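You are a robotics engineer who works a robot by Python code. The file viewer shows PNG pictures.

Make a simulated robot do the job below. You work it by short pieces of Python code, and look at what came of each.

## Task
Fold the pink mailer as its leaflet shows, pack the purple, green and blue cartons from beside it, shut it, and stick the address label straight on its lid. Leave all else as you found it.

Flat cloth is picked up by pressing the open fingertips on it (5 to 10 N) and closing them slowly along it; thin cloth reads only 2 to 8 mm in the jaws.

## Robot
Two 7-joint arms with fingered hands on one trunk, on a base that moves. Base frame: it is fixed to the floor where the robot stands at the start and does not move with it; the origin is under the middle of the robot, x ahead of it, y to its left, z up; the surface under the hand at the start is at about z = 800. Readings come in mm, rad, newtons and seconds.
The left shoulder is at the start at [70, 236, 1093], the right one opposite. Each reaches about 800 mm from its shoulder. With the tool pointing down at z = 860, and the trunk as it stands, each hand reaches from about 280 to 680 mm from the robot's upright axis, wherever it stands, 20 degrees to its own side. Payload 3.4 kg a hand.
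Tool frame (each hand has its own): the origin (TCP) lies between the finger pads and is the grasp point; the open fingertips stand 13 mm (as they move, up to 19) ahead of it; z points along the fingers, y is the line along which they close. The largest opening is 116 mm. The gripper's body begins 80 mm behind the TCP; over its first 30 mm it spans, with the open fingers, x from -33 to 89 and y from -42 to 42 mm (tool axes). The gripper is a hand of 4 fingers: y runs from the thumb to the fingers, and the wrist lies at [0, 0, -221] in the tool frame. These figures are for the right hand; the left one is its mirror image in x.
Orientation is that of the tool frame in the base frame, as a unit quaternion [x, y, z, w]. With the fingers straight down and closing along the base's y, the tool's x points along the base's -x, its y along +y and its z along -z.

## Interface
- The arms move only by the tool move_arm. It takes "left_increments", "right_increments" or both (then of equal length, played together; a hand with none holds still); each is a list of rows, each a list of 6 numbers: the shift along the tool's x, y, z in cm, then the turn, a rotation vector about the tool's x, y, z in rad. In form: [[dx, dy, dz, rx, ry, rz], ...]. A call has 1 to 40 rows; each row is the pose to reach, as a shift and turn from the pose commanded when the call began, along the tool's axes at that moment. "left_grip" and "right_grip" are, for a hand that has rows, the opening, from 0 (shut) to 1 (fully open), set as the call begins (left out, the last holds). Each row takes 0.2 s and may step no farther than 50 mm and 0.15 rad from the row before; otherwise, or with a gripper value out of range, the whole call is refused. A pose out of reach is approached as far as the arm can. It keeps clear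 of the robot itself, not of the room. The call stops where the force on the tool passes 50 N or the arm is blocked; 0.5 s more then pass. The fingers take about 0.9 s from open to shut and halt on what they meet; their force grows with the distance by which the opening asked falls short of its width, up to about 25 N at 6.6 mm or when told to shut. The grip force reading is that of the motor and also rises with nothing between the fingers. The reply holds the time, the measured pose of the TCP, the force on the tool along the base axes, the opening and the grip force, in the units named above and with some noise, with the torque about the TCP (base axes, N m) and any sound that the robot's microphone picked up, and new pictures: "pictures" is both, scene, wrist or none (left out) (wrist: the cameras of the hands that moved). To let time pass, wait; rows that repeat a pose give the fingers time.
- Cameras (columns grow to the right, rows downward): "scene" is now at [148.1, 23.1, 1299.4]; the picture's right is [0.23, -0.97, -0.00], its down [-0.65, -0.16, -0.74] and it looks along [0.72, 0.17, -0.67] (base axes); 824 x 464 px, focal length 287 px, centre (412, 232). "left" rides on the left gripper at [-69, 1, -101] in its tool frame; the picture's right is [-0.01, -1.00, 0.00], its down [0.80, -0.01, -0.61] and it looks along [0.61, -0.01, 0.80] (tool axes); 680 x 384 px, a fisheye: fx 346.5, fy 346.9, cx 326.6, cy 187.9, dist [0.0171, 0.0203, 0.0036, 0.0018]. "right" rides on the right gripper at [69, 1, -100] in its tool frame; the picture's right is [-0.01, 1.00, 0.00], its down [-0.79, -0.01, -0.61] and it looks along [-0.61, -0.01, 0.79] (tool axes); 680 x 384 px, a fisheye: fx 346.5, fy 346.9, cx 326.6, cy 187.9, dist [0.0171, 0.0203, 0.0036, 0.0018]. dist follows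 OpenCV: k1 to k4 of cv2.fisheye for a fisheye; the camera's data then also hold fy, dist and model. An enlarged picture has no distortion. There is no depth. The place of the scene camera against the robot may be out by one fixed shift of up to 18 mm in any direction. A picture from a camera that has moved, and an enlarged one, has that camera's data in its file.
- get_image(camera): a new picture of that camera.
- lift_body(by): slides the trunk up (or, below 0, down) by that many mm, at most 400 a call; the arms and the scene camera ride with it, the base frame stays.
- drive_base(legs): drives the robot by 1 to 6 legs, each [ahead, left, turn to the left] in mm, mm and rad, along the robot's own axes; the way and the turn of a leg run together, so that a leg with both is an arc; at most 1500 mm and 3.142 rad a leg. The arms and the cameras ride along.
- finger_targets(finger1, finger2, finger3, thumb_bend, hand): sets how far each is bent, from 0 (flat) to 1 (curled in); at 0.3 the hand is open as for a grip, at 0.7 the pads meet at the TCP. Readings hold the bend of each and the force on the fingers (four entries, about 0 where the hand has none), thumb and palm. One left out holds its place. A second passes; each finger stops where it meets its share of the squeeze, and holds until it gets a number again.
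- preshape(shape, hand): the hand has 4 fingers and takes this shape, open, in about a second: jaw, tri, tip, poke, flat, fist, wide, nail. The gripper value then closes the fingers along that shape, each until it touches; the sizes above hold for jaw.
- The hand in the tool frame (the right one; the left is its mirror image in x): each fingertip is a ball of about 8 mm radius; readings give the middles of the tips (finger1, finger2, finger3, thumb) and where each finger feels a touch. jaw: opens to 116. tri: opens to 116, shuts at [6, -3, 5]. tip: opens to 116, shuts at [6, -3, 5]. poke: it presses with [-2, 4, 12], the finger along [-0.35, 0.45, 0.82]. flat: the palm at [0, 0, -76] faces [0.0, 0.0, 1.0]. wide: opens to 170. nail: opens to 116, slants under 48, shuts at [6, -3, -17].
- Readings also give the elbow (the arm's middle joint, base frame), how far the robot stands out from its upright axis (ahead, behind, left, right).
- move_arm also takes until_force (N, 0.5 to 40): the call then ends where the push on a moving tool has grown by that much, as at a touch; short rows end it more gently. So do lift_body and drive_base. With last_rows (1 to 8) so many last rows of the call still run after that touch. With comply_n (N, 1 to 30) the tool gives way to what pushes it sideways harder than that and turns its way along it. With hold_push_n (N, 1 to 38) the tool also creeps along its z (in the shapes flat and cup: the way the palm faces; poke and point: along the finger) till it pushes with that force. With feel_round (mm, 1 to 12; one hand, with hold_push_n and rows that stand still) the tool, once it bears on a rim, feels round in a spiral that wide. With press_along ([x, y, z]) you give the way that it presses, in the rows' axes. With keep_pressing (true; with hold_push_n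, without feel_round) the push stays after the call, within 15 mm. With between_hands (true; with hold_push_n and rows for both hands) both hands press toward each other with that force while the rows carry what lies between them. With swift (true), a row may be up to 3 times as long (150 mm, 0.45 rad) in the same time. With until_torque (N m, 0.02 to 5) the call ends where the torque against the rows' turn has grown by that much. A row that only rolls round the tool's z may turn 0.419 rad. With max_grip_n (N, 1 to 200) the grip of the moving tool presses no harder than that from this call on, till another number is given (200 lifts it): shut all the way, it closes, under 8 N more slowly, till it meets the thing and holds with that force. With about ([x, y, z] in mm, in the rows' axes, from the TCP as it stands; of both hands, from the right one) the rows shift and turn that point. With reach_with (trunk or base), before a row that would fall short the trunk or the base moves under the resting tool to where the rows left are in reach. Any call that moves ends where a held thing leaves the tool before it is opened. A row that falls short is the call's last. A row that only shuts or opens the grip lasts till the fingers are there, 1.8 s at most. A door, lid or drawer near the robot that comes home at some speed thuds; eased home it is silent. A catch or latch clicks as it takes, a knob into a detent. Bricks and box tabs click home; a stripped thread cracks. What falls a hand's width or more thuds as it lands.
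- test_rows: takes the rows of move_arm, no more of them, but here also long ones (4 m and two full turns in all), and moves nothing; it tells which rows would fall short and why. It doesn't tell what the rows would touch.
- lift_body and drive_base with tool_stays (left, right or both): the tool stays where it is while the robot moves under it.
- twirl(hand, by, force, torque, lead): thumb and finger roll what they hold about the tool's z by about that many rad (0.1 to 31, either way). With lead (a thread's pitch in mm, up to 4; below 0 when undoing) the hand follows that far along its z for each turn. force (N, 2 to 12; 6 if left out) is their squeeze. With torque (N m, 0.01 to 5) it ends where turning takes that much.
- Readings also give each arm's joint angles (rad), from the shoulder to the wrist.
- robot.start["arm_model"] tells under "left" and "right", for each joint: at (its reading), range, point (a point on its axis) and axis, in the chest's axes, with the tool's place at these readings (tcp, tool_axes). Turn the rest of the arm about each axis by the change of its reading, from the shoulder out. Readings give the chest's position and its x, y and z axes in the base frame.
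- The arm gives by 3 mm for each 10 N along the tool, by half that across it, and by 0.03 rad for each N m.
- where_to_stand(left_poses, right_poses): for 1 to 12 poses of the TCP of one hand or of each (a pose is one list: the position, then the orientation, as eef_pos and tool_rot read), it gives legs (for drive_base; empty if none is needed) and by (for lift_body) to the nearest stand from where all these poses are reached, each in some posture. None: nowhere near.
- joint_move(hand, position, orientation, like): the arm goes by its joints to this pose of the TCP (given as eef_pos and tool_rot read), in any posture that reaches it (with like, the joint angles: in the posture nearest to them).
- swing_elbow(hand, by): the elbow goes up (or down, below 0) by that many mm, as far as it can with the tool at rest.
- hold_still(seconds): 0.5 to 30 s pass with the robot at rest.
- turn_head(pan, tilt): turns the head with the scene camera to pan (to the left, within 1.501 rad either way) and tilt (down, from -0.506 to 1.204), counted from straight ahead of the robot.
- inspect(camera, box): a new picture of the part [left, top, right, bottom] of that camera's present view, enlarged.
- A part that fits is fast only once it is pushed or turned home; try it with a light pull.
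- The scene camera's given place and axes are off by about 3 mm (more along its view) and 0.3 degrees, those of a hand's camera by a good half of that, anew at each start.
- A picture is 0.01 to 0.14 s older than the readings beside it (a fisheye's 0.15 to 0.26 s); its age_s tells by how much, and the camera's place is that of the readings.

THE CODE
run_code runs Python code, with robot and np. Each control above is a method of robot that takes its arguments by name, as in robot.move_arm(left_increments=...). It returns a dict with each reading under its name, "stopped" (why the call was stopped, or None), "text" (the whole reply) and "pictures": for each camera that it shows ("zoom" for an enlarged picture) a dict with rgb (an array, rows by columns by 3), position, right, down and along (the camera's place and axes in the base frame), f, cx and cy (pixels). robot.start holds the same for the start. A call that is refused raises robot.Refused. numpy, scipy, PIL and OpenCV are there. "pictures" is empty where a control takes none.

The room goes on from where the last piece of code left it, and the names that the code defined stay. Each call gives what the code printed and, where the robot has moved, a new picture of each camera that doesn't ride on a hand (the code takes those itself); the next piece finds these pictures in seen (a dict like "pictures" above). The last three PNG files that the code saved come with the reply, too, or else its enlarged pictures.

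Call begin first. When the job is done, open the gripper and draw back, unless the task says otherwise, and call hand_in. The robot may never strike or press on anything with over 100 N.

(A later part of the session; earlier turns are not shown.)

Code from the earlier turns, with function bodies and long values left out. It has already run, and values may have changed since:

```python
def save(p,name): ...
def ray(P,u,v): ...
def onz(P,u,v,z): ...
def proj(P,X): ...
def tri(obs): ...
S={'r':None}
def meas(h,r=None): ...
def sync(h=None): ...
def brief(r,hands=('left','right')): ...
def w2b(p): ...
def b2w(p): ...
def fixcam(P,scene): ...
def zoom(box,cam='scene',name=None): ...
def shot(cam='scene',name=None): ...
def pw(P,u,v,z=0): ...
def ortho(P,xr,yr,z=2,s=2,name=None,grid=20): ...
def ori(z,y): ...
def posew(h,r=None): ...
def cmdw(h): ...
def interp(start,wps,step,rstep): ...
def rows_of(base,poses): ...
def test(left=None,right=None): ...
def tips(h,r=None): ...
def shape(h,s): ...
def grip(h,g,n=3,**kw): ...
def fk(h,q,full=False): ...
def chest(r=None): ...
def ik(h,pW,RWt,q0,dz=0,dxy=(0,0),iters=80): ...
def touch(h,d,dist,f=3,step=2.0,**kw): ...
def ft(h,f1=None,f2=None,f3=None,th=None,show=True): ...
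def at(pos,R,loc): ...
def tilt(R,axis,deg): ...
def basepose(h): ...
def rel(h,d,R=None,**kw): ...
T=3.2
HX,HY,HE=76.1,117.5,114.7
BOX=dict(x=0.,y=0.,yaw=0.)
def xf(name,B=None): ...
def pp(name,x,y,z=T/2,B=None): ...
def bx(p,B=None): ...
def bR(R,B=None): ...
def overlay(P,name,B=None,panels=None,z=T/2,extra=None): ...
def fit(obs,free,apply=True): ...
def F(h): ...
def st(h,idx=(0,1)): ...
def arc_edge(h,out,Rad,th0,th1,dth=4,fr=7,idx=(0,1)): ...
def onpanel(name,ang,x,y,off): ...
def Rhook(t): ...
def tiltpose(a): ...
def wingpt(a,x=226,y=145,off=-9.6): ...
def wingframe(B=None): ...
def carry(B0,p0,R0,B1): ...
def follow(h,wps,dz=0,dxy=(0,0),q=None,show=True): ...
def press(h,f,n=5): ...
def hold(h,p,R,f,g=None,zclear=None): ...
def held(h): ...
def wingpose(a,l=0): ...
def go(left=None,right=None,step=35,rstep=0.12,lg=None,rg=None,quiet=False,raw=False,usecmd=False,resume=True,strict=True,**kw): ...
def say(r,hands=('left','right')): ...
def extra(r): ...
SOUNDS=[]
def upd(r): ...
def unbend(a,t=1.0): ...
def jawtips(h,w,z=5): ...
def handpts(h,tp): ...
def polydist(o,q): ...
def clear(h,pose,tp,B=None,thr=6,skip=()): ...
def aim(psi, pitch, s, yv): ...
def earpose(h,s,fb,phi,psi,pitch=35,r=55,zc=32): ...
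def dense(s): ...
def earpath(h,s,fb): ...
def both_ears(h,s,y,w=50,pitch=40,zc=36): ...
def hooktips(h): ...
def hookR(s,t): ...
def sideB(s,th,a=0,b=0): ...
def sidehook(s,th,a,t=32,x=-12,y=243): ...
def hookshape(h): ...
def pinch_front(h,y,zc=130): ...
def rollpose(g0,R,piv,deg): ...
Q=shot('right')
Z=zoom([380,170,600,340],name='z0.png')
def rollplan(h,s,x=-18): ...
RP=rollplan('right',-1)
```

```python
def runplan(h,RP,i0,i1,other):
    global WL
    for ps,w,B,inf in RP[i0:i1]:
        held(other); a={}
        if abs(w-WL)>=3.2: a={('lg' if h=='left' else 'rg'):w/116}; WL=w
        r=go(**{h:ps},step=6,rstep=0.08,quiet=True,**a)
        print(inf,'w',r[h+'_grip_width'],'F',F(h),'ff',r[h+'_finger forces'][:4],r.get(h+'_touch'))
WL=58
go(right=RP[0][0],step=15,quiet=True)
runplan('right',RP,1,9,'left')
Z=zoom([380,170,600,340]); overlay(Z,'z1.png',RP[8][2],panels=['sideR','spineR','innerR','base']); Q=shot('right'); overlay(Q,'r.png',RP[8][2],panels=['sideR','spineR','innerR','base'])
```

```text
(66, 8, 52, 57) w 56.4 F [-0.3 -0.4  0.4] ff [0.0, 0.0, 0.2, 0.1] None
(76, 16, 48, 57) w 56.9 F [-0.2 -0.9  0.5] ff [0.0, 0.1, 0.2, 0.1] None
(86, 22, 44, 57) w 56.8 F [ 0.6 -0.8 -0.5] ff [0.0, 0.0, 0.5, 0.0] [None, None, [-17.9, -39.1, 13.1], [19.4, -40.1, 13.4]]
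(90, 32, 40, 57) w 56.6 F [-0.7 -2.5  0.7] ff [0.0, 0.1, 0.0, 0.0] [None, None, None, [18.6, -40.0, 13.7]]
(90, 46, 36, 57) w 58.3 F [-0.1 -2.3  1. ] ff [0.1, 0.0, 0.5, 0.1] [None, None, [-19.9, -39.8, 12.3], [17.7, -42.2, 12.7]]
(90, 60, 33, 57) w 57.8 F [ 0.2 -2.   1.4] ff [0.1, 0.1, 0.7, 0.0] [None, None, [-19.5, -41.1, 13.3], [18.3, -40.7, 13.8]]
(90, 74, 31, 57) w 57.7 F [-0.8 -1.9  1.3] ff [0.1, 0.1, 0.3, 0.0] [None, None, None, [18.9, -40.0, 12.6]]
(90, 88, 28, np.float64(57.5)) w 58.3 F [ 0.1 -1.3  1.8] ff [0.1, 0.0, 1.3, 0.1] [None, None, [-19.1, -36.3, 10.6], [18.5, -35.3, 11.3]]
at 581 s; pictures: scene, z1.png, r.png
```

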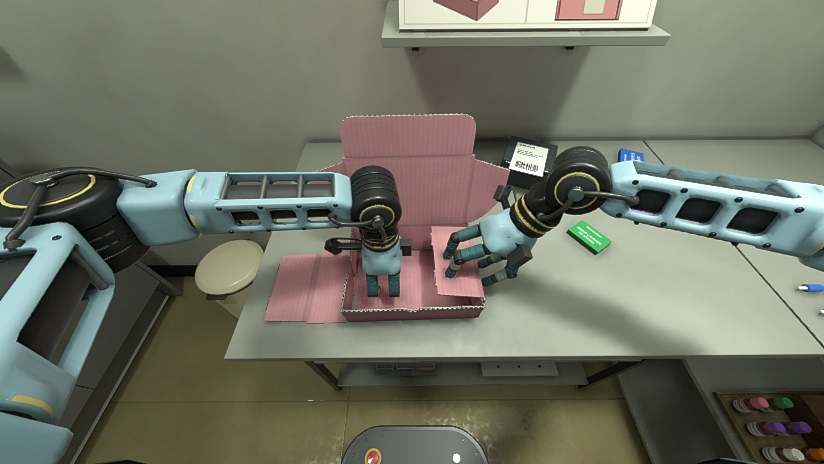

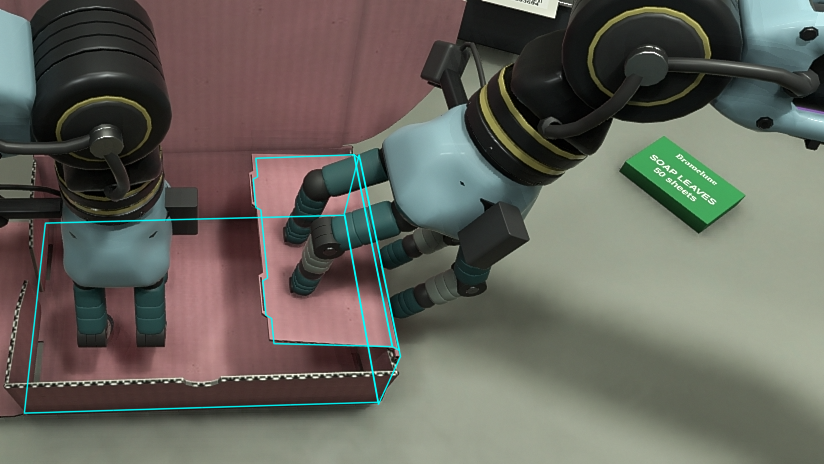

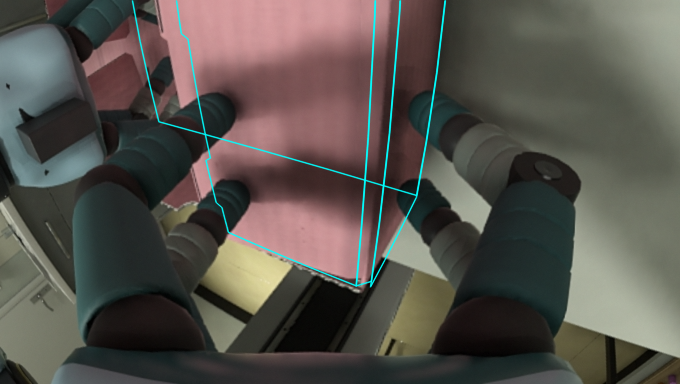

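```python
runplan('right',RP,9,14,'left')
Z=zoom([400,190,540,340],name='z0.png'); Q=shot('right','r0.png'); overlay(Q,'r.png',RP[13][2],panels=['sideR','spineR','innerR','base'])
```

```text
(90, 100, 21, np.float64(55.4)) w 57.3 F [-0.5 -1.5  3.6] ff [0.1, 0.0, 1.7, 0.0] [None, None, [-19.2, -34.6, 11.7], [18.2, -33.7, 11.3]]
(90, 112, 15, np.float64(52.8)) w 39.4 F [-0.1 -6.4  4.9] ff [3.1, 3.0, 2.2, 0.0] [[19.1, 20.3, 6.0], [-19.0, 21.0, 5.7], [-19.1, -19.0, 7.9], None]
(90, 124, 11, np.float64(47.9)) w 40.3 F [-0.9 -1.9  2.7] ff [2.4, 2.3, 1.1, 0.1] [[19.1, 21.2, 6.1], [-18.9, 21.5, 5.7], [-19.6, -23.6, 8.1], [18.7, -22.7, 9.1]]
(90, 136, 7, np.float64(41.8)) w 42.0 F [-1.   0.8  3.7] ff [0.0, 0.1, 0.8, 0.0] [None, None, [-19.1, -23.7, 8.7], [17.4, -24.3, 9.9]]
(90, 148, 2, np.float64(35.1)) w 33.2 F [-0.4 -2.2  2.7] ff [4.0, 3.9, 2.5, 0.0] [[19.5, 15.8, 4.0], [-19.0, 15.5, 1.9], [-18.7, -16.0, 6.6], [18.5, -15.8, 6.8]]
at 586 s; pictures: scene, z0.png, r0.png, r.png
```

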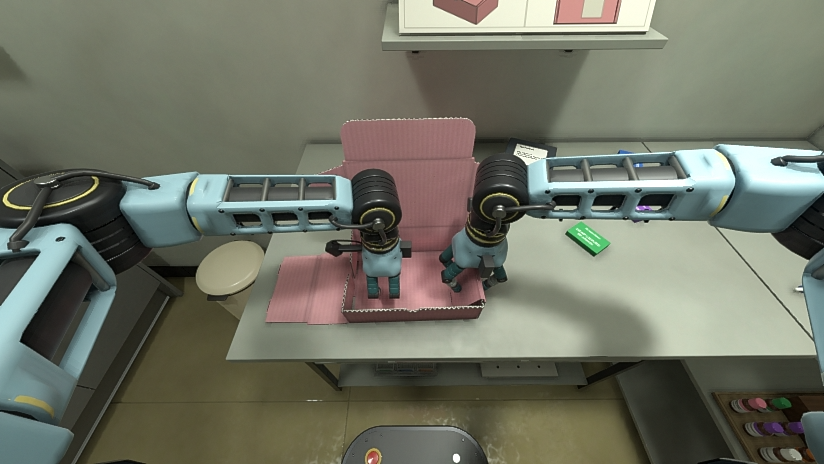

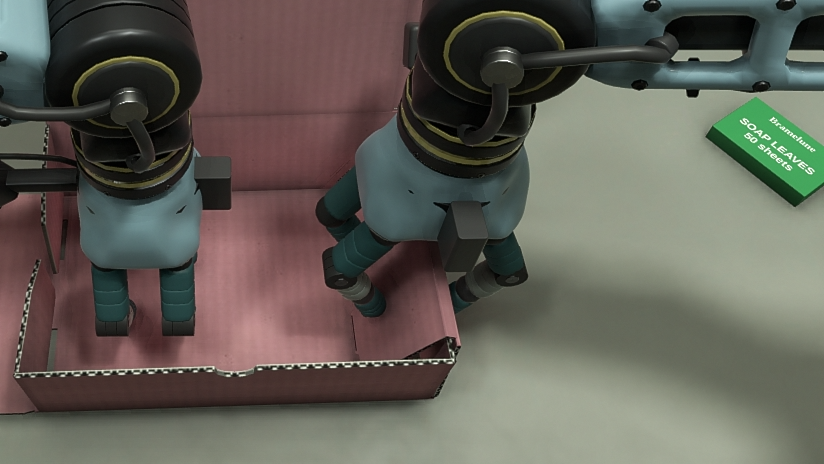

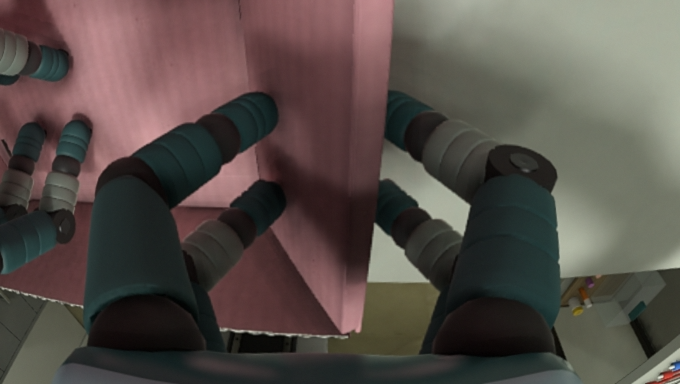

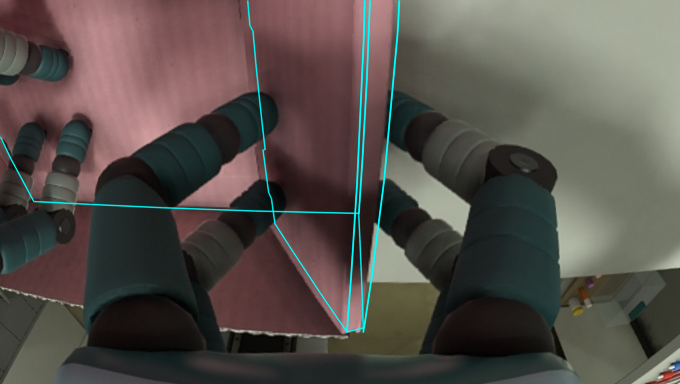

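```python
runplan('right',RP,14,16,'left')
Q=shot('right','r0.png')
r=go(right=(bx([-18,-113.5,32]),hookR(-1,0)),step=3,rg=0.0,max_grip_n=12)
r=grip('right',0.0,n=5); say(r,['right'])
Z=zoom([400,190,540,340],name='z0.png'); Q=shot('right','r.png')
```

```text
(90, 160, 1, np.float64(26.8)) w 27.4 F [-0.  -2.6  8.6] ff [8.1, 7.9, 7.5, 0.0] [[18.5, 11.2, 1.3], [-18.6, 11.1, 2.7], [-18.7, -12.3, 5.0], [18.4, -11.9, 5.4]]
(90, 170, 1, np.float64(19.2)) w 24.7 F [-0.1 -1.6 11.5] ff [16.4, 15.7, 16.0, 0.0] [[19.5, 7.6, 0.7], [-19.1, 9.1, 0.7], [-19.0, -10.1, 2.6], [18.1, -9.5, 2.6]]
t=589.0 stop=
 right p=[-107.1 -109.2   38.9] z=[ 0.01  0.   -1.  ] y=[ 0.04 -1.   -0.  ] F=[-1.1  5.2 20.2] w=25.6 ff=[7.6, 7.2, 12.4, 0.0, 10.4, 0.0] [[18.4, 8.2, 0.5], [-18.6, 7.5, 1.1], [-19.3, -10.8, 3.2], [17.6, -11.2, 2.8]]
t=590.1 stop=
 right p=[-107.1 -109.4   38.7] z=[ 0.01  0.   -1.  ] y=[ 0.04 -1.   -0.  ] F=[-0.4  5.  20. ] w=26.4 ff=[6.7, 6.7, 10.9, 0.0, 9.8, 0.0] [[18.5, 7.9, 1.3], [-19.2, 8.5, 1.6], [-18.7, -10.7, 2.3], [17.2, -11.2, 3.2]]
at 590 s; pictures: scene, r0.png, z0.png, r.png
```

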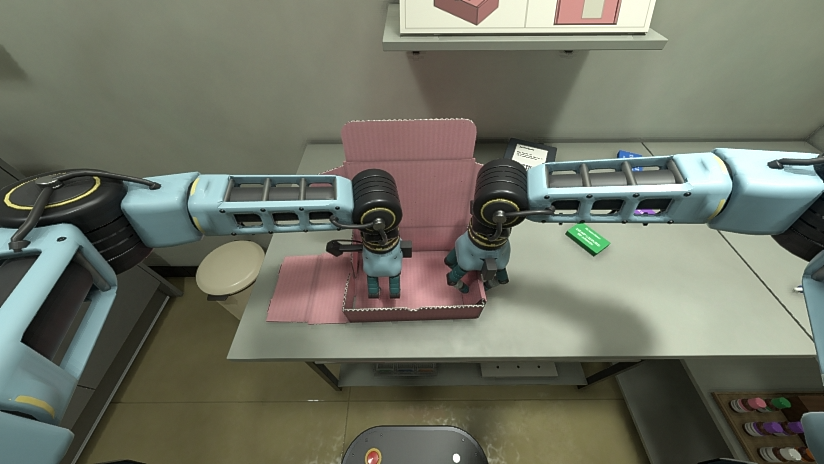

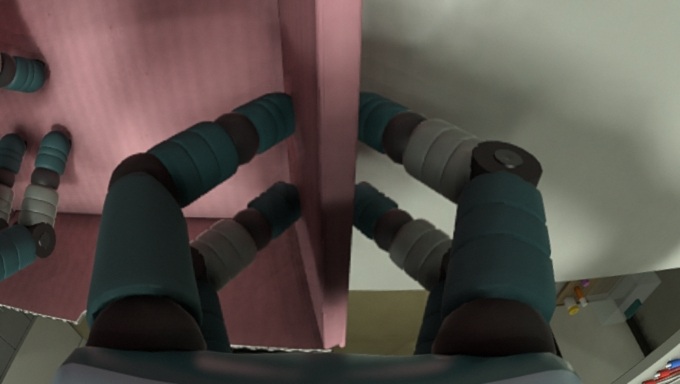

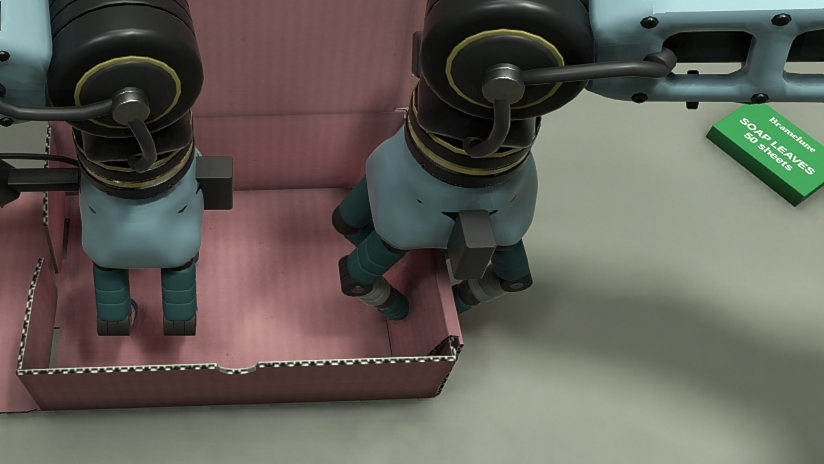

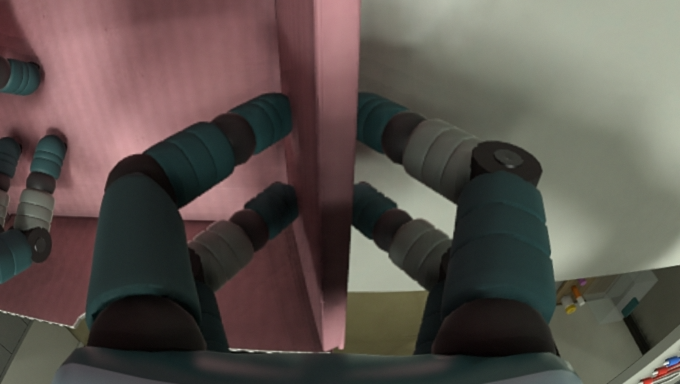

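```python
print(cmdw('right')[0])
for d in ([0,2,3],[0,0.5,3],[0,0,1.5],[0,0,1.5]):
    r=rel('right',d,step=1.5,quiet=True); print('w',r['right_grip_width'],posew('right')[0],'F',F('right'),'ff',r['right_finger forces'],r.get('right_touch'))
    if F('right')[2]<-2: break
Z=zoom([400,190,540,340],name='z0.png'); Q=shot('right','r.png'); zoom([250,0,400,200],'right','r1.png');
```

```text
[-108.1 -111.4   32. ]
w 26.4 [-107.1 -108.8   39.1] F [-1.5 -1.1 14.3] ff [7.5, 7.3, 8.4, 0.0, 7.6, 0.0] [[18.5, 8.4, 2.0], [-18.6, 8.2, 1.8], [-19.2, -12.2, 3.1], [17.6, -11.3, 2.7]]
w 26.4 [-108.2 -109.    38.9] F [1.2 0.  8.5] ff [6.8, 6.7, 7.6, 0.0, 6.8, 0.0] [[19.4, 7.2, 1.8], [-18.8, 7.7, 2.4], [-19.4, -10.8, 2.9], [17.3, -10.1, 3.0]]
w 26.1 [-108.1 -108.8   39.3] F [-0.3 -0.7  5.2] ff [6.9, 6.6, 6.8, 0.0, 6.0, 0.0] [[18.5, 8.1, 1.7], [-19.0, 8.5, 2.0], [-19.9, -10.3, 3.3], [18.1, -9.6, 3.0]]
w 25.8 [-106.7 -108.4   38.2] F [-0.4  1.4  0.6] ff [5.8, 5.7, 6.4, 0.0, 5.6, 0.0] [[19.1, 8.5, 2.0], [-18.7, 8.0, 1.6], [-18.9, -9.8, 3.3], [17.4, -10.3, 4.3]]
at 593 s; pictures: scene, z0.png, r.png, r1.png
```

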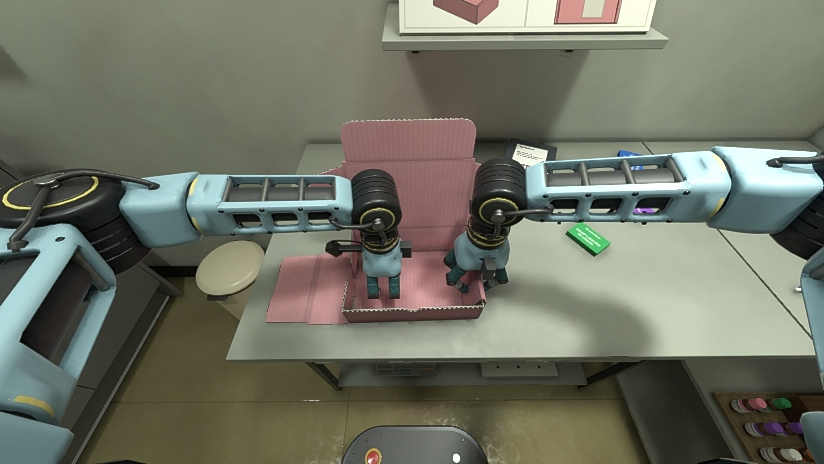

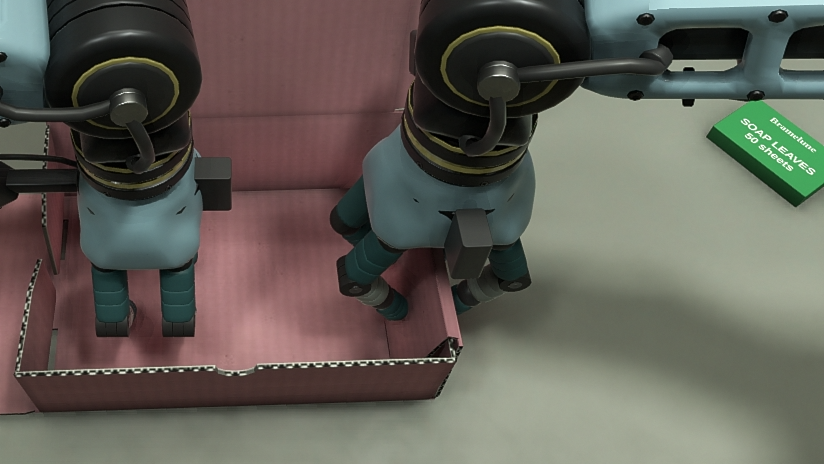

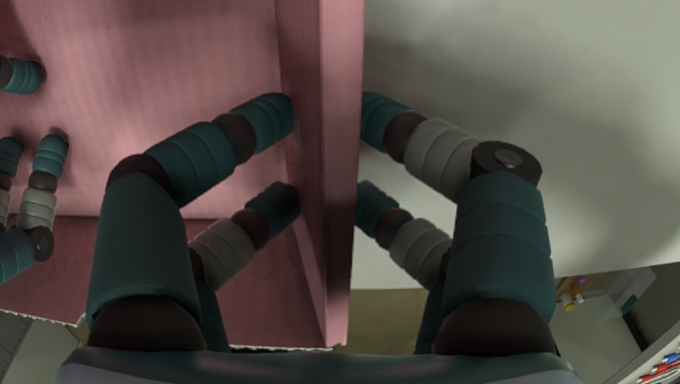

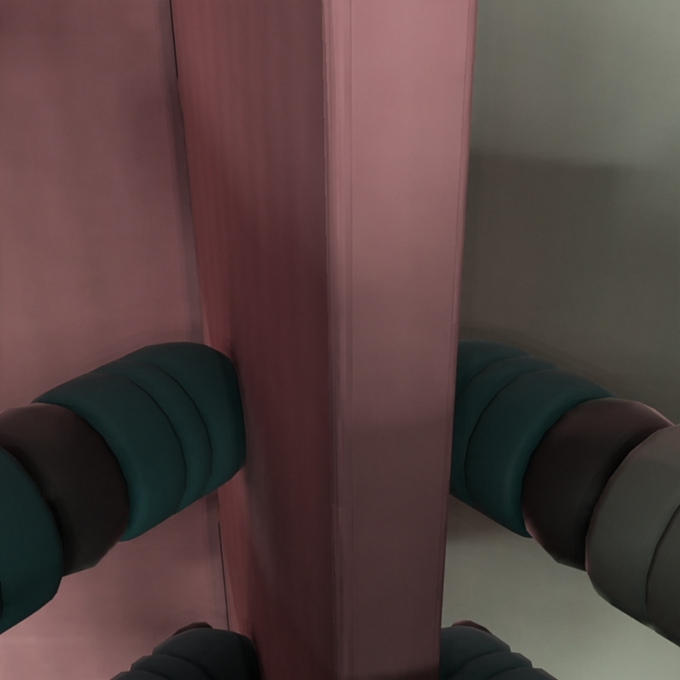

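```python
def rock(h,s,t,loc=(0,9,2),**kw):
    p,R=cmdw(h); c=p+R.apply(loc)
    r=go(**{h:at(c,hookR(s,t),loc)},usecmd=True,rstep=0.03,step=2,quiet=True,**kw)
    print('t',t,'w',r[h+'_grip_width'],posew(h)[0],'F',F(h),'ff',r[h+'_finger forces'][:5],r.get(h+'_touch'))
rock('right',-1,0,max_grip_n=25,rg=0.0)
for t in (3,6,9,12):
    held('left'); rock('right',-1,t)
    if S['r']['right_grip_width']<14: break
Z=zoom([400,190,540,340],name='z0.png'); Q=shot('right','r.png');
```

```text
t 0 w 24.1 [-107.5 -110.1   39.4] F [ 0.7 -2.3  0. ] ff [16.6, 16.6, 16.5, 0.0, 13.4] [[19.4, 6.6, 0.8], [-18.7, 6.9, 0.7], [-19.0, -9.5, 2.0], [17.6, -9.5, 1.9]]
t 3 w 24.2 [-107.5 -110.4   39.3] F [ 0.9 -2.8 -0.3] ff [17.1, 16.9, 16.6, 0.0, 13.3] [[19.5, 6.5, 1.0], [-18.8, 7.3, 0.7], [-19.1, -9.6, 1.7], [17.9, -9.0, 1.9]]
t 6 w 24.2 [-107.4 -110.5   38.8] F [ 0.5 -3.9  0.4] ff [17.4, 17.1, 15.6, 0.0, 13.9] [[17.9, 5.8, 0.8], [-19.6, 6.5, 1.1], [-19.3, -9.3, 1.2], [18.4, -8.9, 2.3]]
t 9 w 24.4 [-107.2 -110.7   38.8] F [ 0.1 -5.  -1.4] ff [18.1, 17.7, 15.0, 0.1, 14.1] [[18.8, 5.7, 0.7], [-19.3, 5.9, 1.8], [-18.7, -8.9, 1.7], [17.4, -9.0, 1.7]]
t 12 w 24.4 [-106.2 -110.1   39.6] F [-0.3 -3.1 -1.6] ff [17.7, 17.5, 15.7, 0.0, 14.4] [[19.5, 5.9, 1.6], [-19.7, 4.9, 1.3], [-19.1, -8.5, 2.2], [18.4, -9.1, 0.3]]
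at 597 s; pictures: scene, z0.png, r.png
```

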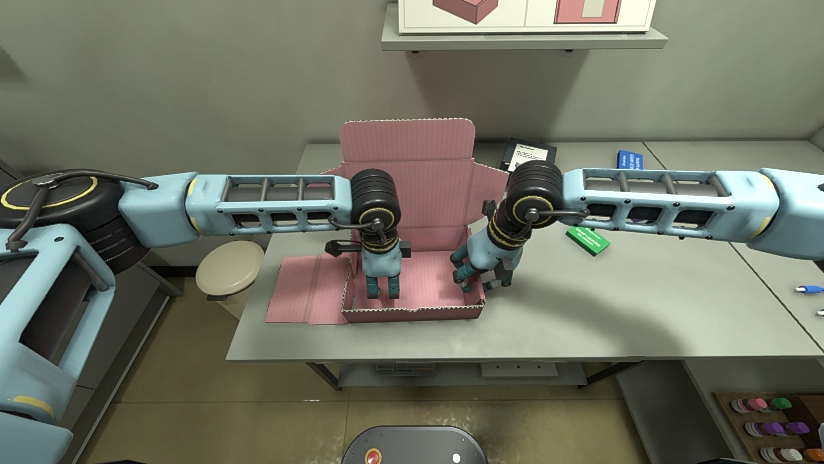

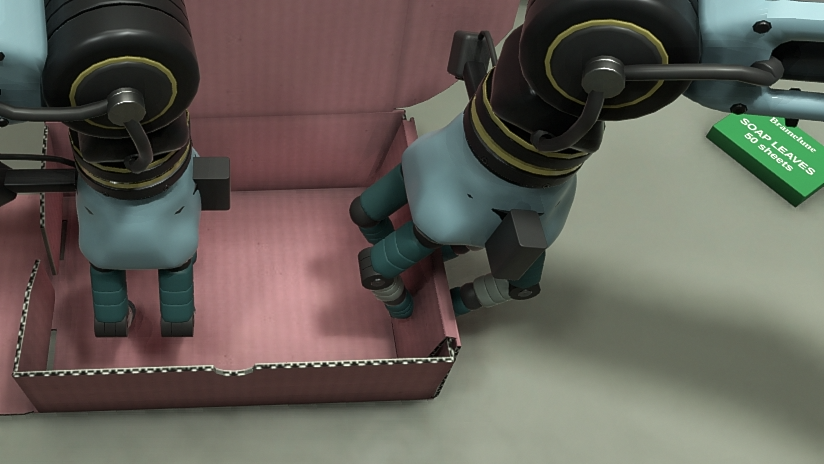

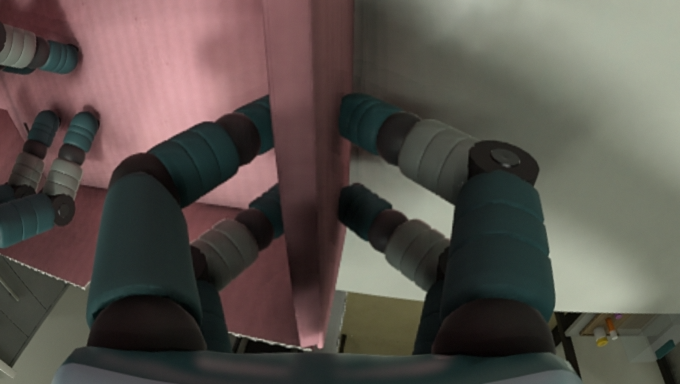

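```python
print(S['r']['right_fingertips'],S['r']['right_bend'],S['r']['right_finger_force'])
Ql=shot('left','l.png')
B=sideB(-1,90,90,90)
uv=proj(Ql,w2b([bx([-76,-110,3]),bx([76,-110,3]),bx([0,-110,75])])); print(uv)
Z=zoom([445,270,505,325],name='z0.png'); overlay(Z,'z1.png',B,panels=['sideR','spineR','innerR','base','front','earFR'])
```

```text
[[19.2, 10.5, 0.3], [-19.8, 11.5, 0.2], [-17.9, -13.2, 1.4], [17.6, -12.8, 1.5]] [0.7, 0.7, 0.67, 0.62] 24.8
[[226.5 344. ]
 [435.1 339.7]
 [332.6 446.9]]
at 597 s; pictures: l.png, z0.png, z1.png
```

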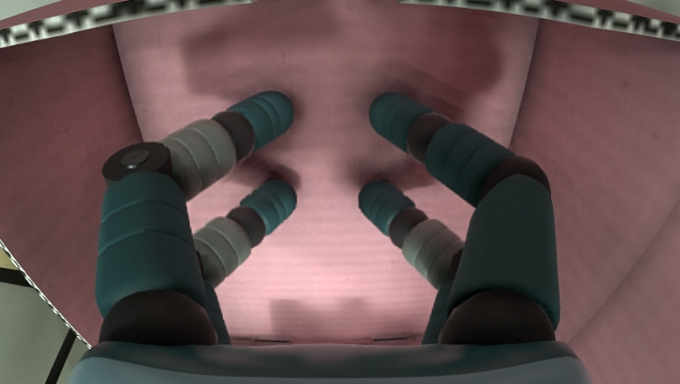

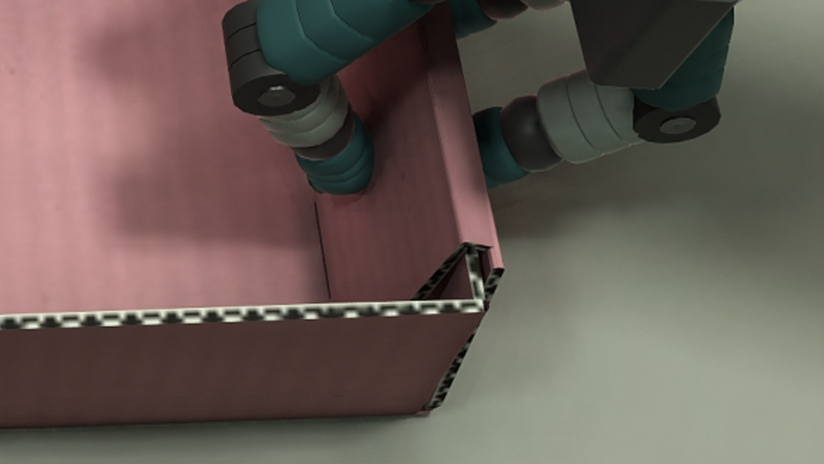

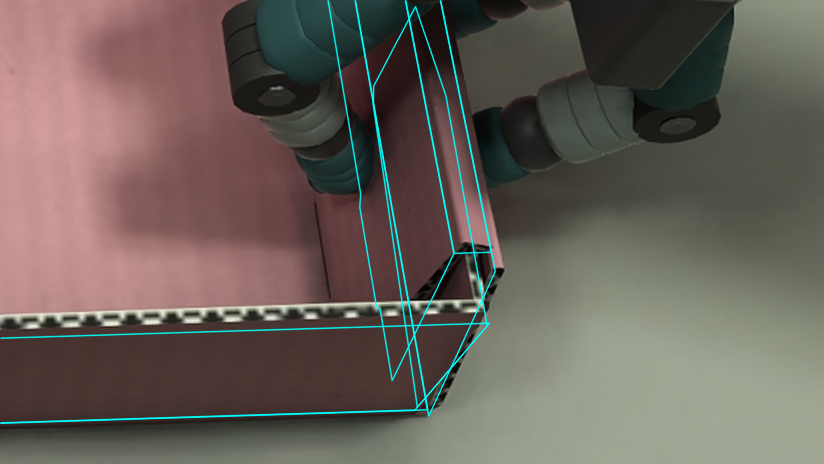

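```python
rock('right',-1,0)
sync('right')
go(right=(bx([-18,-103,38]),hookR(-1,0)),step=2,rg=38/116,quiet=True); r=grip('right',38/116,n=3); say(r,['right'])
go(right=(bx([-18,-103,19.5]),hookR(-1,0)),step=4)
for w,u in ((28,106),(20,109)):
    r=go(right=(bx([-18,-u,19.5]),hookR(-1,0)),step=1.5,rg=w/116,max_grip_n=200)
Z=zoom([445,270,505,325],name='z0.png')
```

```text
t 0 w 24.0 [-107.6 -109.4   38. ] F [ 1.4 -2.4 -0.4] ff [16.7, 16.8, 16.3, 0.1, 13.7] [[19.1, 6.8, 0.4], [-18.8, 7.1, 1.1], [-18.8, -8.0, 1.9], [18.4, -8.7, 2.1]]
t=601.3 stop=
 right p=[-108.7 -100.8   39.9] z=[-0.  0. -1.] y=[ 0.04 -1.   -0.  ] F=[-0.1  0.8 -0.7] w=38.2 ff=[0.0, 0.1, 0.1, 0.0, 0.7, 0.0] [None, None, None, [18.2, -20.6, 8.6]]
t=602.8 stop=
 right p=[-109.5  -99.7   20.4] z=[-0.   -0.01 -1.  ] y=[ 0.04 -1.    0.01] F=[ 0.2  0.5 -0.5] w=38.9 ff=[0.0, 0.1, 0.4, 0.0, 0.3, 0.0] [None, None, [-19.2, -21.2, 6.5], None]
(resuming after: held thing left)
t=605.6 stop=
 right p=[-109.5 -103.    19.2] z=[ 0. -0. -1.] y=[ 0.03 -1.    0.  ] F=[0.2 1.3 0.3] w=27.4 ff=[0.1, 0.0, 0.0, 0.0, 0.7, 0.1] [None, None, None, [19.2, -14.3, 6.2]]
(resuming after: held thing left)
t=607.5 stop=
 right p=[-108.8 -107.6   19.2] z=[ 0. -0. -1.] y=[ 0.03 -1.    0.  ] F=[-0.   0.9 -0.5] w=19.9 ff=[0.1, 0.1, 0.0, 0.1, 0.9, 0.0] [None, None, None, [20.0, -10.9, 5.4]]
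at 607 s; pictures: scene, z0.png
```

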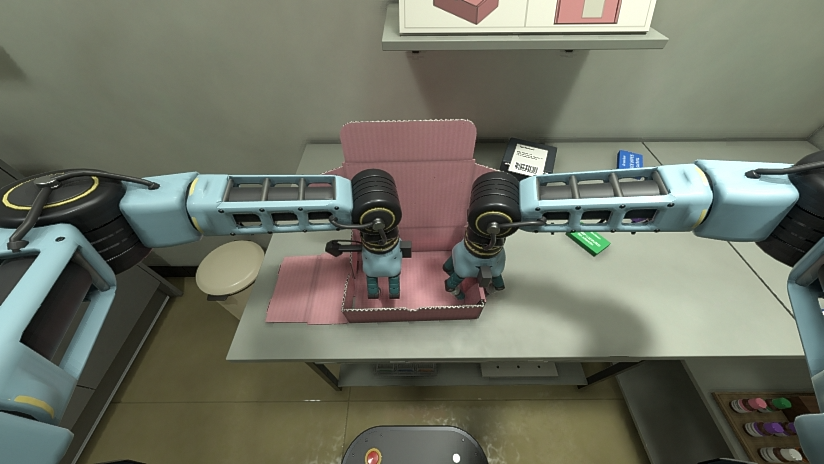

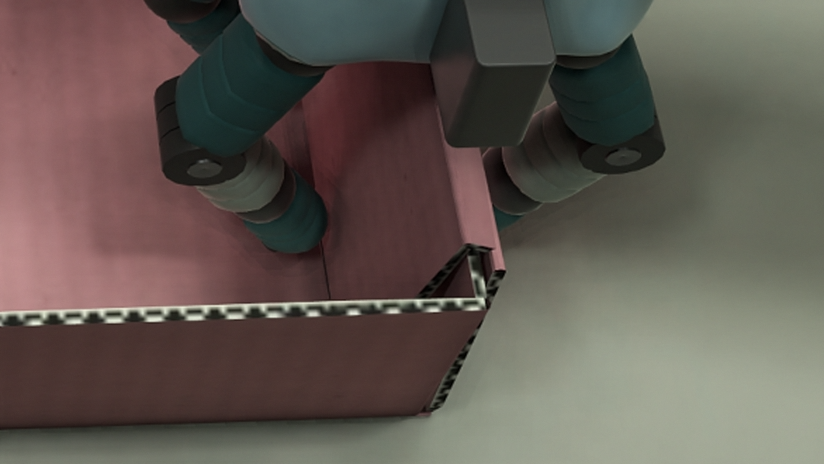

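```python
for f in (8,15,25):
    held('left')
    r=go(right=(bx([-18,-110.5,19.5]),hookR(-1,0)),rg=0.0,max_grip_n=f,quiet=True)
    r=grip('right',0.0,n=3); print(f,end=' '); say(r,['right']); print(r['right_fingertips'])
    if r['right_grip_width']<12: break
Z=zoom([445,270,505,325],name='z0.png'); Q=shot('right','r.png');
```

```text
8 t=608.9 stop=stopped in row 2 (right hand): the held thing left the tool; the commanded pose is now the
 right p=[-108.8 -110.7   17.4] z=[ 0. -0. -1.] y=[ 0.04 -1.    0.  ] F=[-0.  -3.   1.1] w=14.3 ff=[6.0, 4.9, 6.5, 0.0, 1.0, 0.0] [[19.3, 4.8, 4.7], [-19.4, 4.9, 3.0], [-19.4, -4.1, 3.2], [19.2, -4.4, 2.6]]
[[18.8, 10.9, 3.9], [-18.9, 11.1, 3.2], [-18.3, -9.8, 3.1], [19.0, -11.3, 1.8]]
15 t=610.2 stop=
 right p=[-108.8 -110.9   17.1] z=[ 0. -0. -1.] y=[ 0.04 -1.    0.  ] F=[-0.8 -3.4 -0.9] w=13.9 ff=[12.2, 10.9, 12.3, 0.0, 7.0, 0.1] [[19.1, 5.0, 3.7], [-19.1, 5.1, 3.6], [-19.6, -4.1, 3.1], [19.3, -4.1, 1.3]]
[[19.0, 9.1, 3.1], [-19.2, 10.2, 3.8], [-19.2, -9.4, 2.4], [19.3, -10.0, 0.5]]
25 t=611.6 stop=
 right p=[-108.8 -110.9   17. ] z=[ 0. -0. -1.] y=[ 0.04 -1.    0.  ] F=[-1.5 -3.8 -0.3] w=13.5 ff=[21.4, 19.4, 20.9, 0.0, 16.0, 0.1] [[19.5, 4.9, 2.4], [-19.3, 4.3, 3.1], [-18.6, -3.8, 3.3], [18.9, -4.4, 0.8]]
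[[19.0, 9.1, 3.1], [-19.2, 10.2, 3.8], [-18.3, -10.0, 2.7], [19.6, -9.1, 0.5]]
at 612 s; pictures: scene, z0.png, r.png
```

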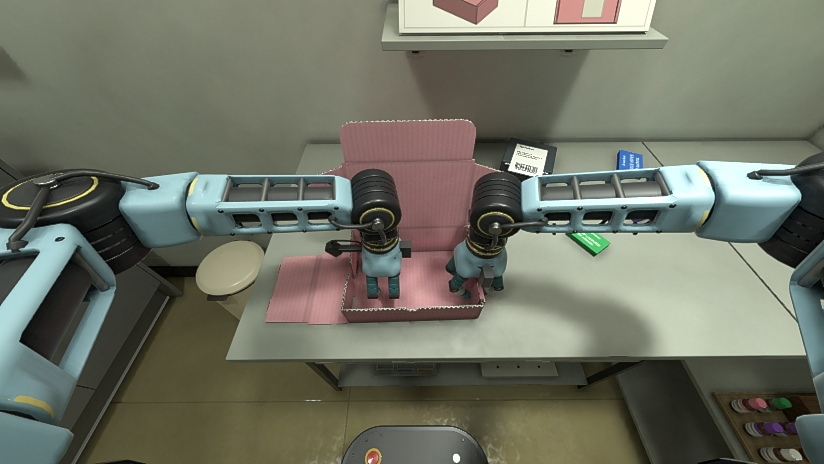

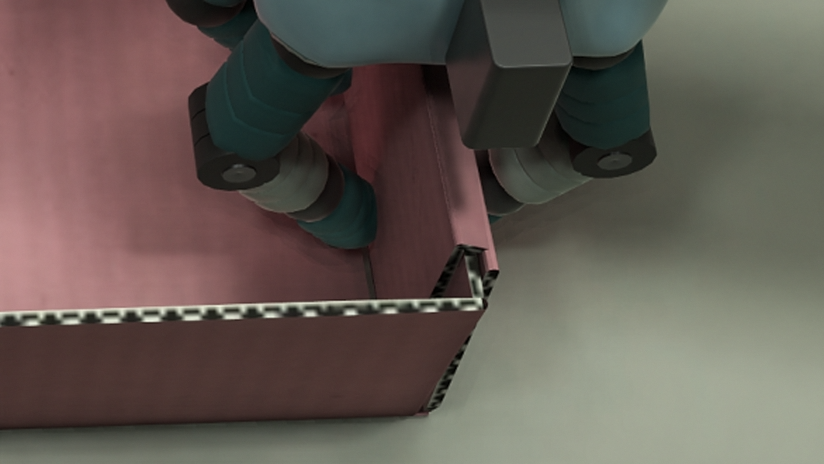

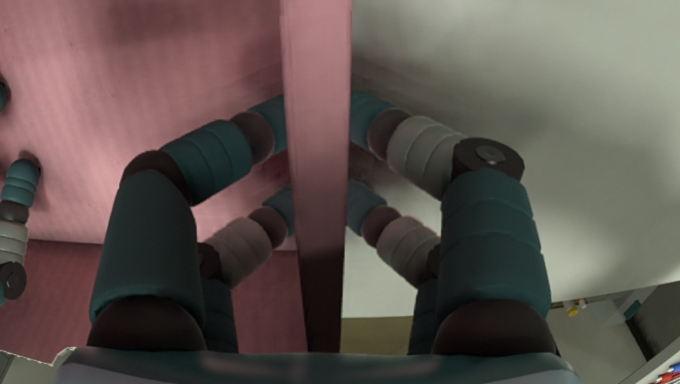

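```python
print(SOUNDS)
sync('right')
r=grip('right',24/116,n=4,max_grip_n=200); say(r,['right'])
r=grip('right',45/116,n=4); say(r,['right'])
Z=zoom([445,270,505,325],name='z0.png'); Q=shot('right','r.png');
```

```text
[]
t=613.2 stop=
 right p=[-107.  -109.5   16.3] z=[ 0. -0. -1.] y=[ 0.04 -1.    0.  ] F=[0.  0.4 0. ] w=22.8 ff=[0.2, 0.0, 0.3, 0.0, 0.5, 0.0] [None, None, None, [18.6, -7.3, 1.9]]
t=615.1 stop=
 right p=[-107.1 -109.7   16.4] z=[ 0. -0. -1.] y=[ 0.04 -1.    0.  ] F=[0.6 0.1 0.9] w=45.4 ff=[0.0, 0.0, 0.0, 0.1, 0.4, 0.1] [None, None, None, [18.8, -23.7, 5.3]]
at 615 s; pictures: scene, z0.png, r.png
```

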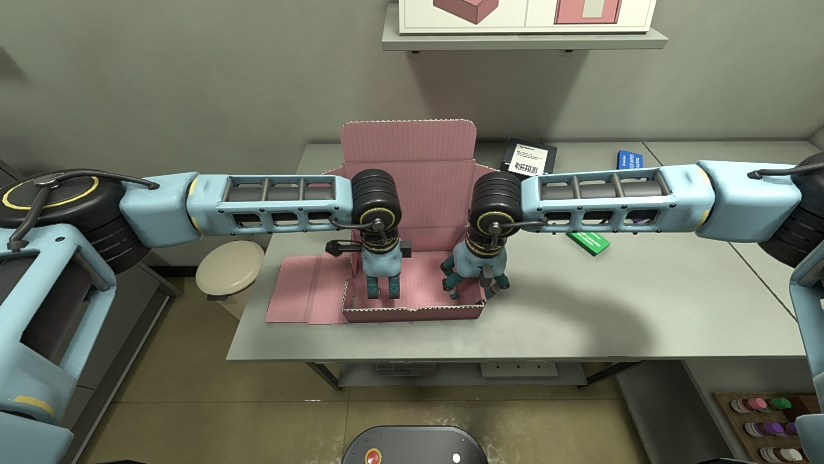

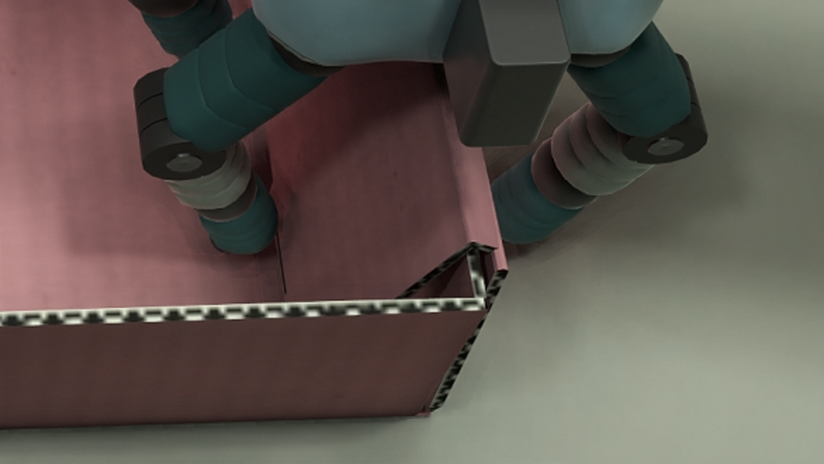

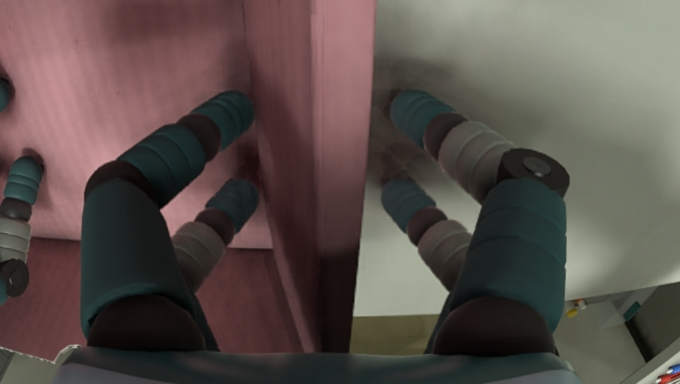

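```python
go(right=at(bx([-18,-112,19]),hookR(-1,14),[0,0,4]),step=2,rstep=0.05,rg=26/116,quiet=True)
r=grip('right',0.0,n=5,max_grip_n=14); r=grip('right',0.0,n=3); say(r,['right']); sync('right')
Z=zoom([445,270,505,325],name='z0.png')
rel('right',[0,0,-3],step=1)
for t in (10,6,2,-2,-6):
    held('left'); rock('right',-1,t,loc=(0,5,3))
    if SOUNDS: break
Z=zoom([445,270,505,325],name='z1.png'); Q=shot('right','r.png');
```

```text
(resuming after: held thing left)
t=619.8 stop=
 right p=[-109.1 -112.5   19.8] z=[-0.01  0.24 -0.97] y=[ 0.03 -0.97 -0.24] F=[-0.1 -4.5  0.1] w=15.5 ff=[10.0, 10.1, 9.2, 0.0, 6.4, 0.0] [[19.2, 3.9, 5.7], [-19.2, 4.2, 5.0], [-19.0, -7.3, 1.0], [18.2, -6.9, 1.4]]
t=620.5 stop=
 right p=[-109.  -112.6   19.4] z=[-0.    0.24 -0.97] y=[ 0.03 -0.97 -0.24] F=[-1.1 -4.4  0.5] w=15.5 ff=[10.7, 10.8, 10.1, 0.0, 6.8, 0.0] [[19.5, 4.1, 3.7], [-19.0, 4.1, 4.8], [-18.6, -6.7, 1.2], [17.8, -7.0, 1.0]]
t 10 w 15.4 [-108.3 -113.7   21.8] F [-3.  -5.8  3.6] ff [11.2, 10.9, 9.5, 0.0, 6.3] [[18.6, 2.9, 4.6], [-19.7, 3.3, 3.6], [-19.2, -6.6, 1.3], [18.6, -7.1, 1.2]]
t 6 w 15.3 [-108.5 -113.2   21.9] F [-0.6 -6.6  4.1] ff [11.6, 10.8, 9.6, 0.0, 6.1] [[18.6, 4.1, 3.9], [-19.3, 4.5, 4.3], [-19.0, -6.6, 1.2], [19.2, -6.0, 0.6]]
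t 2 w 15.3 [-107.5 -113.    20.3] F [-1.3 -7.3  5.7] ff [12.2, 11.2, 10.3, 0.1, 6.3] [[19.0, 4.2, 4.3], [-18.6, 3.6, 4.2], [-18.6, -6.4, 2.1], [18.8, -5.8, 1.1]]
t -2 w 15.4 [-107.4 -112.5   20.1] F [-1.2 -8.3  6.7] ff [12.7, 12.4, 10.4, 0.0, 6.4] [[18.4, 4.5, 3.4], [-19.6, 4.2, 3.8], [-19.0, -4.6, 2.0], [19.1, -5.1, 2.1]]
t -6 w 15.3 [-108.7 -111.3   19.8] F [-1.2 -6.7  6.4] ff [12.5, 12.2, 10.9, 0.0, 7.1] [[19.3, 3.8, 2.6], [-18.8, 4.6, 2.8], [-19.2, -5.4, 1.6], [19.6, -5.1, 1.9]]
at 626 s; pictures: scene, z0.png, z1.png, r.png
```

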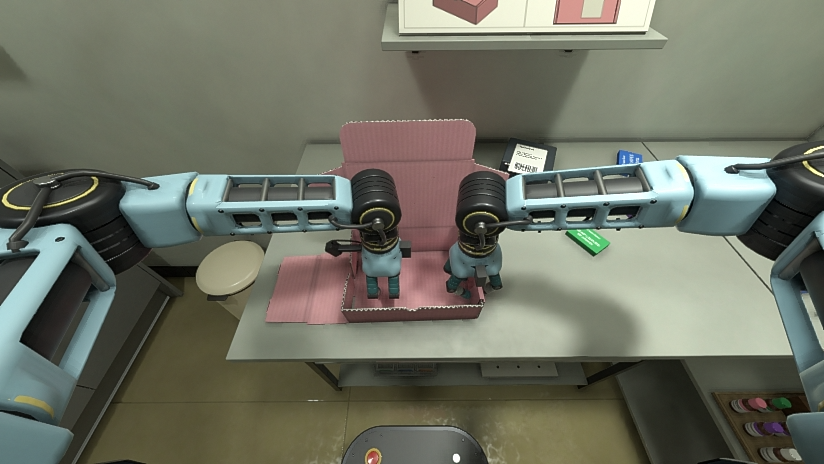

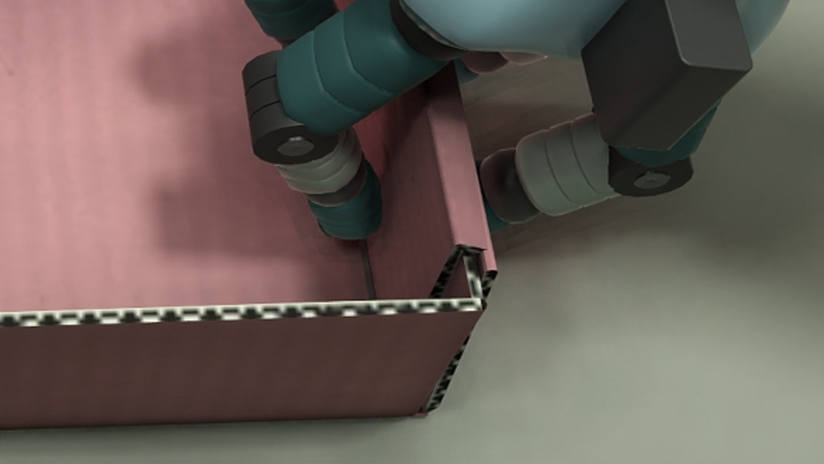

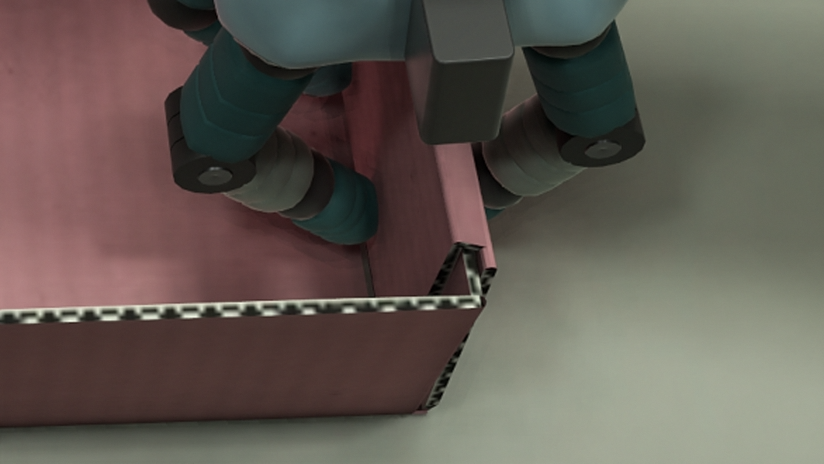

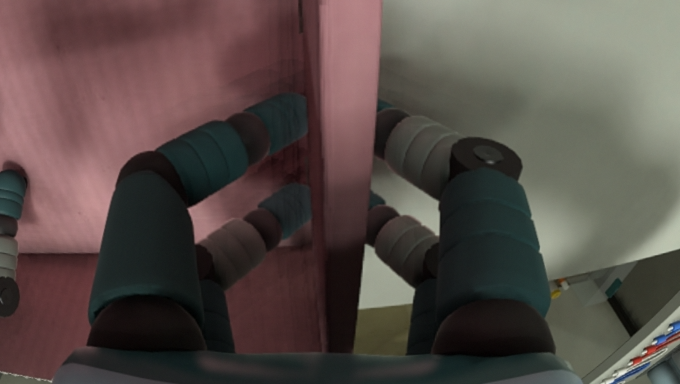

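```python
r=rel('right',[0,-1.2,0],rg=0.0,max_grip_n=25)
for i in range(4):
    held('left'); r=rel('right',[0,0,-2],step=1,quiet=True); print('w',r['right_grip_width'],posew('right')[0],'F',F('right'),'ff',r['right_finger forces'][:5],r.get('right_touch'))
    if SOUNDS or F('right')[2]>26: break
if not SOUNDS:
    for t in (-9,-12):
        rock('right',-1,t,loc=(0,5,3))
        if SOUNDS: break
Z=zoom([445,270,505,325],name='z1.png'); Q=shot('right','r.png'); print(S['r']['text'])
```

```text
t=626.7 stop=
 right p=[-108.6 -111.5   19.5] z=[ 0.  -0.1 -1. ] y=[ 0.03 -0.99  0.1 ] F=[-1.  -5.4  6.2] w=15.3 ff=[21.1, 21.5, 20.8, 0.0, 16.0, 0.0] [[18.8, 4.5, 2.7], [-18.5, 3.9, 3.2], [-18.7, -5.4, 1.8], [18.4, -4.7, 1.1]]
w 15.4 [-108.6 -111.5   19.3] F [-1.9 -5.6 10.7] ff [21.7, 22.0, 21.4, 0.0, 16.8] [[19.0, 3.6, 3.2], [-18.2, 4.1, 3.4], [-18.6, -4.8, 2.4], [19.6, -5.3, 1.0]]
w 15.4 [-108.8 -110.9   19. ] F [-1.2 -6.2 13.8] ff [22.4, 22.5, 21.8, 0.1, 17.0] [[18.5, 4.2, 3.4], [-18.9, 4.2, 3.0], [-19.3, -5.0, 2.0], [19.0, -5.0, 0.9]]
w 15.9 [-108.8 -110.9   18.7] F [-1.1 -4.1 18.6] ff [23.1, 23.1, 23.2, 0.0, 18.9] [[18.8, 3.5, 2.5], [-18.9, 3.3, 3.4], [-19.5, -5.9, 2.1], [18.7, -5.0, 0.7]]
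w 16.2 [-108.4 -110.7   18.7] F [-1.7 -3.9 23.9] ff [24.4, 24.5, 24.3, 0.1, 19.9] [[19.5, 4.2, 2.3], [-19.1, 3.3, 2.6], [-19.0, -4.9, 1.3], [19.2, -5.9, 1.0]]
t -9 w 16.8 [-108.3 -110.2   18.4] F [-0.9 -4.7 26.3] ff [25.2, 25.1, 26.0, 0.0, 19.2] [[18.7, 3.6, 2.8], [-19.7, 4.2, 3.2], [-18.9, -4.8, 0.8], [18.7, -5.5, 0.9]]
t -12 w 17.0 [-108.4 -111.    18.3] F [-1.7 -3.  23.5] ff [25.0, 24.2, 26.7, 0.0, 18.9] [[18.9, 5.4, 2.9], [-19.3, 5.3, 3.4], [-19.4, -3.9, 0.7], [19.3, -4.4, 0.1]]
time: 630.6
left_eef_pos: [498.3, 175.4, 815.3]
left_tool_rot: [0.81, -0.586, 0.004, -0.004]
left_wrist_force: [2.1, 0.6, 19.7]
left_still pressing with: 22
left_torque: [0.11, -0.1, 0.01]
left_grip_width: 32.6
left_finger_force: 0.9
left_shape: jaw
left_bend: [0.63, 0.63, 0.62, 0.58]
left_finger forces: [4.7, 3.8, 4.1, 0.1, 7.8, 0.0]
left_fingertips: [[-18.9, 19.6, 2.9], [19.0, 19.9, 2.9], [18.2, -21.4, 2.7], [-19.6, -21.5, 2.3]]
left_touch: [[-19.3, 20.8, 12.0], [18.0, 20.9, 12.5], [18.4, -21.8, 11.6], [-18.6, -23.6, 11.9]]
left_joint angles: [1.457, 0.508, -1.714, 1.869, -1.733, 1.408, 1.384]
left_elbow: [328.0, 422.3, 1087.3]
right_eef_pos: [538.1, 16.2, 818.3]
right_tool_rot: [0.98, 0.173, 0.02, 0.1]
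right_wrist_force: [-0.7, -3.4, 23.5]
right_torque: [-0.02, 0.13, -0.13]
right_grip_width: 17.0
right_finger_force: 25.1
right_shape: jaw
right_bend: [0.7, 0.7, 0.71, 0.65]
right_finger forces: [25.0, 24.2, 26.7, 0.0, 18.9, 0.1]
right_fingertips: [[19.1, 8.9, 3.0], [-18.3, 9.0, 3.4], [-18.4, -9.0, 0.3], [20.0, -9.3, -0.1]]
right_touch: [[18.9, 5.4, 2.9], [-19.3, 5.3, 3.4], [-19.4, -3.9, 0.7], [19.3, -4.4, 0.1]]
right_joint angles: [1.625, 0.508, -1.897, 1.929, -1.67, 1.473, -0.173]
right_elbow: [543.6, -229.5, 1124.3]
right joints allow a turn about the tool's z of: [3.142, -2.793]
trunk travel left (down, up): [-627.0, 313.0]
robot x, y, heading: [131.8, -3.3, 0.317]
stands out: [489.0, 263.0, 404.0, 411.0]
chest position: [128.8, -4.3, 1120.5]
chest axes: [[0.9504, 0.3109, 0.0013], [-0.3109, 0.9504, 0.0003], [-0.0011, -0.0007, 1.0]]
head pan, tilt: [0.0, 0.899]
at 631 s; pictures: scene, z1.png, r.png
```

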